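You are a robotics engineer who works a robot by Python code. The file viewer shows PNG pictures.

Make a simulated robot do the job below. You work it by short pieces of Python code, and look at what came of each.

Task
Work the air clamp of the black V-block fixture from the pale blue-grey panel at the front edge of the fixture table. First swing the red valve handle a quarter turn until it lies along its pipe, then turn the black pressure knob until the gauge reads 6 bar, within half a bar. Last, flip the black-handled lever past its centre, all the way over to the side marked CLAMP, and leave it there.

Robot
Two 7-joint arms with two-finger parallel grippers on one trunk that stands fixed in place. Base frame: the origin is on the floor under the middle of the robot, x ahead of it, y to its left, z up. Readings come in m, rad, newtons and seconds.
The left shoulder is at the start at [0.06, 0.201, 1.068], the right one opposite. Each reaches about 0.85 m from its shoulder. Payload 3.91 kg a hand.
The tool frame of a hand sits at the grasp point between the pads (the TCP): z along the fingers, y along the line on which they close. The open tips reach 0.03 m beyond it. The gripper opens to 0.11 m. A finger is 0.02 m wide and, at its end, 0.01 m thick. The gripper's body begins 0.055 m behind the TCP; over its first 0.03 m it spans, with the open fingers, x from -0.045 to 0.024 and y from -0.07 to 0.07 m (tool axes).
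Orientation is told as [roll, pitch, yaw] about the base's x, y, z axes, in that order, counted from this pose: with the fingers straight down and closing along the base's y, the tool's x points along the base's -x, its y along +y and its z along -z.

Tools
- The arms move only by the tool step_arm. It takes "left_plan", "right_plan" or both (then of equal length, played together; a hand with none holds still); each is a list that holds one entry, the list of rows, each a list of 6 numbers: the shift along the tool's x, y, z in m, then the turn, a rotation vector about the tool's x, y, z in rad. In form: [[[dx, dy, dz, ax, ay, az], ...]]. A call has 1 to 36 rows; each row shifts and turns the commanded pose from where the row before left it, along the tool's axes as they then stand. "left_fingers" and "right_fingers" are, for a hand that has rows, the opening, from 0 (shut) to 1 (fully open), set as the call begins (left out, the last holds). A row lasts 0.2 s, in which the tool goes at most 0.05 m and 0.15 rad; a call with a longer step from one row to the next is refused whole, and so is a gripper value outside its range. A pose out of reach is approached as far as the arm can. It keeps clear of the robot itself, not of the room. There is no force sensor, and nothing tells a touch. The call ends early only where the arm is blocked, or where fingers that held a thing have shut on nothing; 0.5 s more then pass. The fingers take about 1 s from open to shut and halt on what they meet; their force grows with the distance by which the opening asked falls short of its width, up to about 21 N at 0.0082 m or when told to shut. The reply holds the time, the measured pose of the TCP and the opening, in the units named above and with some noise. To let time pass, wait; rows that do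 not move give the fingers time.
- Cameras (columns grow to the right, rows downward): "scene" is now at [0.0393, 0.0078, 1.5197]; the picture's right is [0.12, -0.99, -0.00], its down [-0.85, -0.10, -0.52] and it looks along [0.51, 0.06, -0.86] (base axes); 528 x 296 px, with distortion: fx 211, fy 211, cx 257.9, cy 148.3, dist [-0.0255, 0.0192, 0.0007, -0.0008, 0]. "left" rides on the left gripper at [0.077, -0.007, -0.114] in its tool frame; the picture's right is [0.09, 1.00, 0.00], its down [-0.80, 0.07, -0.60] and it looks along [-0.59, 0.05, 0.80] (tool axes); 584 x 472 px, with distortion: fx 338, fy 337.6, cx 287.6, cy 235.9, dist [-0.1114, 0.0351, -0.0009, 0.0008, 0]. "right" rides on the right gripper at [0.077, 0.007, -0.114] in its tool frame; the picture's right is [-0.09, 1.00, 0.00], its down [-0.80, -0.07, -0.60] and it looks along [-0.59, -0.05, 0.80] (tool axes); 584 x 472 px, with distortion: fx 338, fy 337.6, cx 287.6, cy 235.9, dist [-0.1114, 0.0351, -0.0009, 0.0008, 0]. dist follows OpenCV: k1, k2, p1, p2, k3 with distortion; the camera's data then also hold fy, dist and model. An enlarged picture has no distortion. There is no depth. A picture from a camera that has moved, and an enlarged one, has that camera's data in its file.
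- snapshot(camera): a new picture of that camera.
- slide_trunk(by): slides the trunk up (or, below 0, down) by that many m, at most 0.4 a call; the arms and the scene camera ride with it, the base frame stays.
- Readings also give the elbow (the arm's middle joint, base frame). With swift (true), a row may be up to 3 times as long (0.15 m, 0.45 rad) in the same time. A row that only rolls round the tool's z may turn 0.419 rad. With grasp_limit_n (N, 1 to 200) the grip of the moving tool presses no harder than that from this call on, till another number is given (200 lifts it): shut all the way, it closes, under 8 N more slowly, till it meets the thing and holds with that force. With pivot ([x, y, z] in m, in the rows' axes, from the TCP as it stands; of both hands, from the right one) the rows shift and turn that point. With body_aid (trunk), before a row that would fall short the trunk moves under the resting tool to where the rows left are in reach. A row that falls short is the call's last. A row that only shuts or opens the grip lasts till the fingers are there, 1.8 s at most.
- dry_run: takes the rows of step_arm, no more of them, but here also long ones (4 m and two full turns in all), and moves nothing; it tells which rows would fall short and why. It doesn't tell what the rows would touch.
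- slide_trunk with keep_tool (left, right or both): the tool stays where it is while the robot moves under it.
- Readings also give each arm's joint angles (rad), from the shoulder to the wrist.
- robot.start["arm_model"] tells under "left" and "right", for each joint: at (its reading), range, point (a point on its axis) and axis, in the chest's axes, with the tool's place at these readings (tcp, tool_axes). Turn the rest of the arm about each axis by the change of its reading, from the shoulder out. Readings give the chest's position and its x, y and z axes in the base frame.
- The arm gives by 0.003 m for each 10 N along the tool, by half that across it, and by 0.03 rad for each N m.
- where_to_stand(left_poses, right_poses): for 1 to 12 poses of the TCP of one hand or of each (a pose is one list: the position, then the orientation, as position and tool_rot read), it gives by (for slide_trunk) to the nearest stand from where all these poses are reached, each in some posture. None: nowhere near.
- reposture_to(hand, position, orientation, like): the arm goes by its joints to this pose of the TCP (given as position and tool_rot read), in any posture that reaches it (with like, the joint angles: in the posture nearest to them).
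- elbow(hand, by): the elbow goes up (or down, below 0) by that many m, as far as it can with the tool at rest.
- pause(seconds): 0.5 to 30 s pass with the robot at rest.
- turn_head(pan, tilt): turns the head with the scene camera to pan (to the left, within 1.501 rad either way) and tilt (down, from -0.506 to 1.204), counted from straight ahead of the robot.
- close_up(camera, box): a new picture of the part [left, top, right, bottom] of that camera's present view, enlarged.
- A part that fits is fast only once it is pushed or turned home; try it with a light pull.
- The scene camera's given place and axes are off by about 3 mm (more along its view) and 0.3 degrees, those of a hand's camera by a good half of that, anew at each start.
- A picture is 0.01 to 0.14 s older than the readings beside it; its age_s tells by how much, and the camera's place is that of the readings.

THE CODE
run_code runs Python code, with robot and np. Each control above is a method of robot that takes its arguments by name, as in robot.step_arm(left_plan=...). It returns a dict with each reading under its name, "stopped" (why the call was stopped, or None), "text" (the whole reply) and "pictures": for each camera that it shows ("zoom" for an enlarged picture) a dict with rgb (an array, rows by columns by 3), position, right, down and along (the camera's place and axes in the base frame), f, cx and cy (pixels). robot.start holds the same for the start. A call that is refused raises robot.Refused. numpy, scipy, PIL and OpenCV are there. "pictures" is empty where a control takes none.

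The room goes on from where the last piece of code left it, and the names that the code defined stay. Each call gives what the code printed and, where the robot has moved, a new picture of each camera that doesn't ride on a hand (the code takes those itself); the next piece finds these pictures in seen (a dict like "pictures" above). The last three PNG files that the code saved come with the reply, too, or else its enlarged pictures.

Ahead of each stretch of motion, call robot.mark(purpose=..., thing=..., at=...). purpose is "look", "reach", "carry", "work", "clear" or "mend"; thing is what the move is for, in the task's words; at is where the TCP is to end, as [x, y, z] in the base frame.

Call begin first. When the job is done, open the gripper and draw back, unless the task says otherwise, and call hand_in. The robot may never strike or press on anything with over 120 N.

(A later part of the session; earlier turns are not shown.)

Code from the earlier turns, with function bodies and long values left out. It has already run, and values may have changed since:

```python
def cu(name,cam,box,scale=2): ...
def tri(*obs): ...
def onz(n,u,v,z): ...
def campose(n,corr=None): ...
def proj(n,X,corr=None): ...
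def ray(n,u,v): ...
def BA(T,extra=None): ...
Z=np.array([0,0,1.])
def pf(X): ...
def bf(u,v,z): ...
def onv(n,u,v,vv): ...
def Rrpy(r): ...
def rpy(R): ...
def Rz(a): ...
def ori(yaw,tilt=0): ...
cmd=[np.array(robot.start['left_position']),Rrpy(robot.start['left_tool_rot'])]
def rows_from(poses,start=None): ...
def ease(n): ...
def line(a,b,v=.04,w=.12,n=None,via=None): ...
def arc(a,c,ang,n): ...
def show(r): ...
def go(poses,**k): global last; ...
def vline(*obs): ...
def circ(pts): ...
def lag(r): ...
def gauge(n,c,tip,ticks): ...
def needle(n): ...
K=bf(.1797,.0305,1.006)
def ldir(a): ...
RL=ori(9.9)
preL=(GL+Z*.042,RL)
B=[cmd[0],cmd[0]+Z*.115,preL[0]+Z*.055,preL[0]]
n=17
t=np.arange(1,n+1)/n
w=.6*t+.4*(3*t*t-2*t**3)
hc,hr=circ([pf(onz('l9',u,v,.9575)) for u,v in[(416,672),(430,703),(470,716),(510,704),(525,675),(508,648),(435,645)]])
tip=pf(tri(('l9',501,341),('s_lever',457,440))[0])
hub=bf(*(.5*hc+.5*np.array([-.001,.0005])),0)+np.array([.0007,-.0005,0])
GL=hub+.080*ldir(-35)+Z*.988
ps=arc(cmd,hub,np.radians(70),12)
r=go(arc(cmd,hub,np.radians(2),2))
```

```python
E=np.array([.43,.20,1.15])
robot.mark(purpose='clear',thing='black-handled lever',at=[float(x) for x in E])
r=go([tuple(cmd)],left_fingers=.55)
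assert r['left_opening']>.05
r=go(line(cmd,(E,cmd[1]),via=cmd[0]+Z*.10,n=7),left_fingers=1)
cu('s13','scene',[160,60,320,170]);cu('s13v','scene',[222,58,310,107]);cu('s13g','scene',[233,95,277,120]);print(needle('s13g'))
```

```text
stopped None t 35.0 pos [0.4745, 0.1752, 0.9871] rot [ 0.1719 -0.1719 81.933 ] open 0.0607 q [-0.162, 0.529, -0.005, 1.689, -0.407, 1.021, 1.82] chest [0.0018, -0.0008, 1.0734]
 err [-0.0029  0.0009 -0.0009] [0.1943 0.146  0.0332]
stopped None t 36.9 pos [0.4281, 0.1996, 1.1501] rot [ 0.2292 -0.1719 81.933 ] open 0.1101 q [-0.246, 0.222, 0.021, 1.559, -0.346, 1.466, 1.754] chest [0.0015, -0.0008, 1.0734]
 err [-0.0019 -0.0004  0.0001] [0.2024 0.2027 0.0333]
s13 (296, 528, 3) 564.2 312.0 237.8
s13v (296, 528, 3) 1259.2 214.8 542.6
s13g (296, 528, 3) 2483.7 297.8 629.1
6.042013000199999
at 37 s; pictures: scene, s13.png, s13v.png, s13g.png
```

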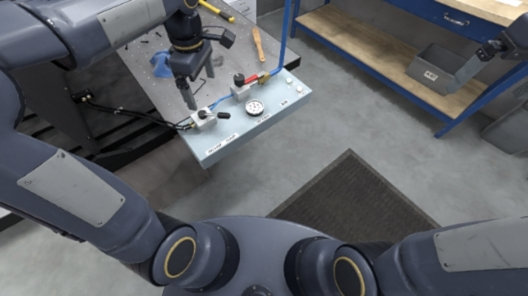

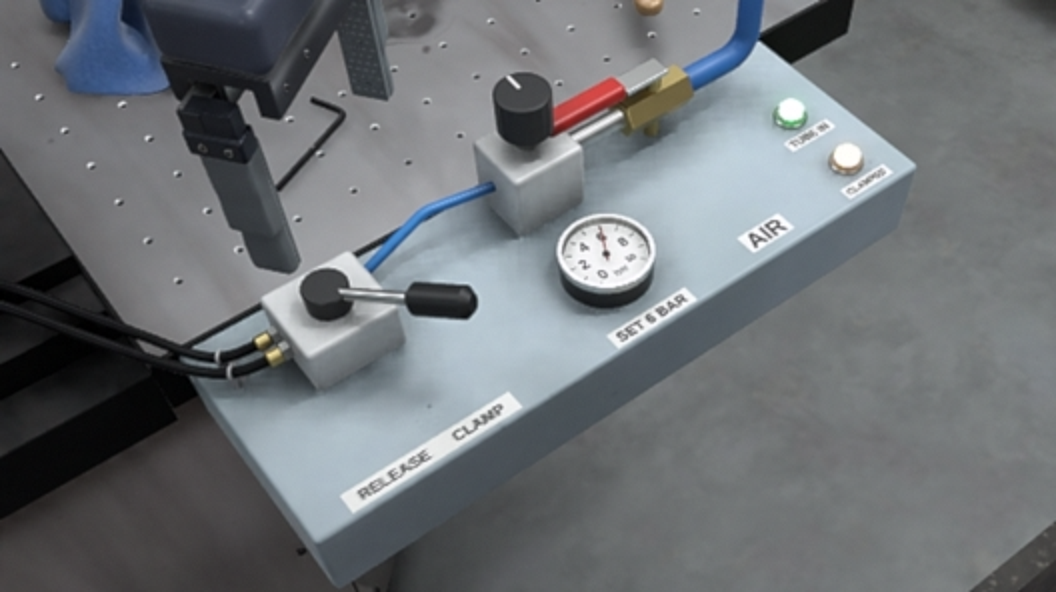

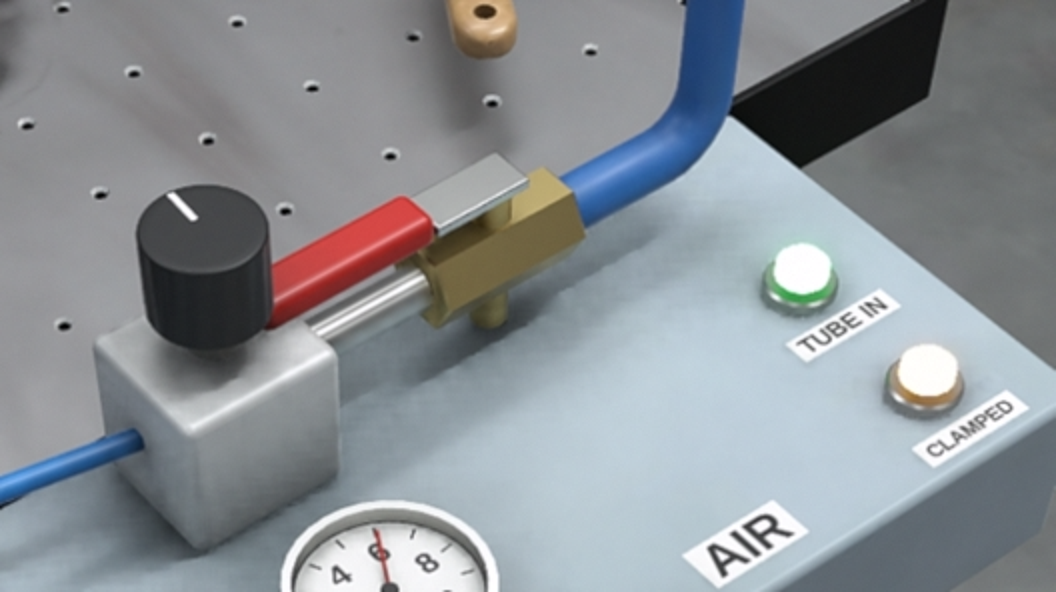

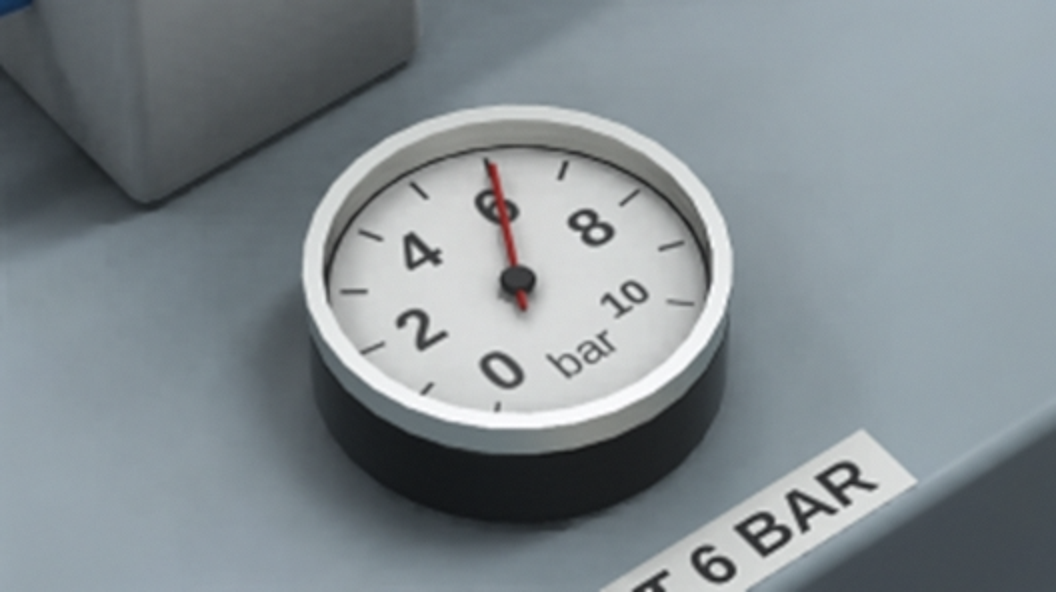

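Request:
hand_in()

```text
Handed in.
```

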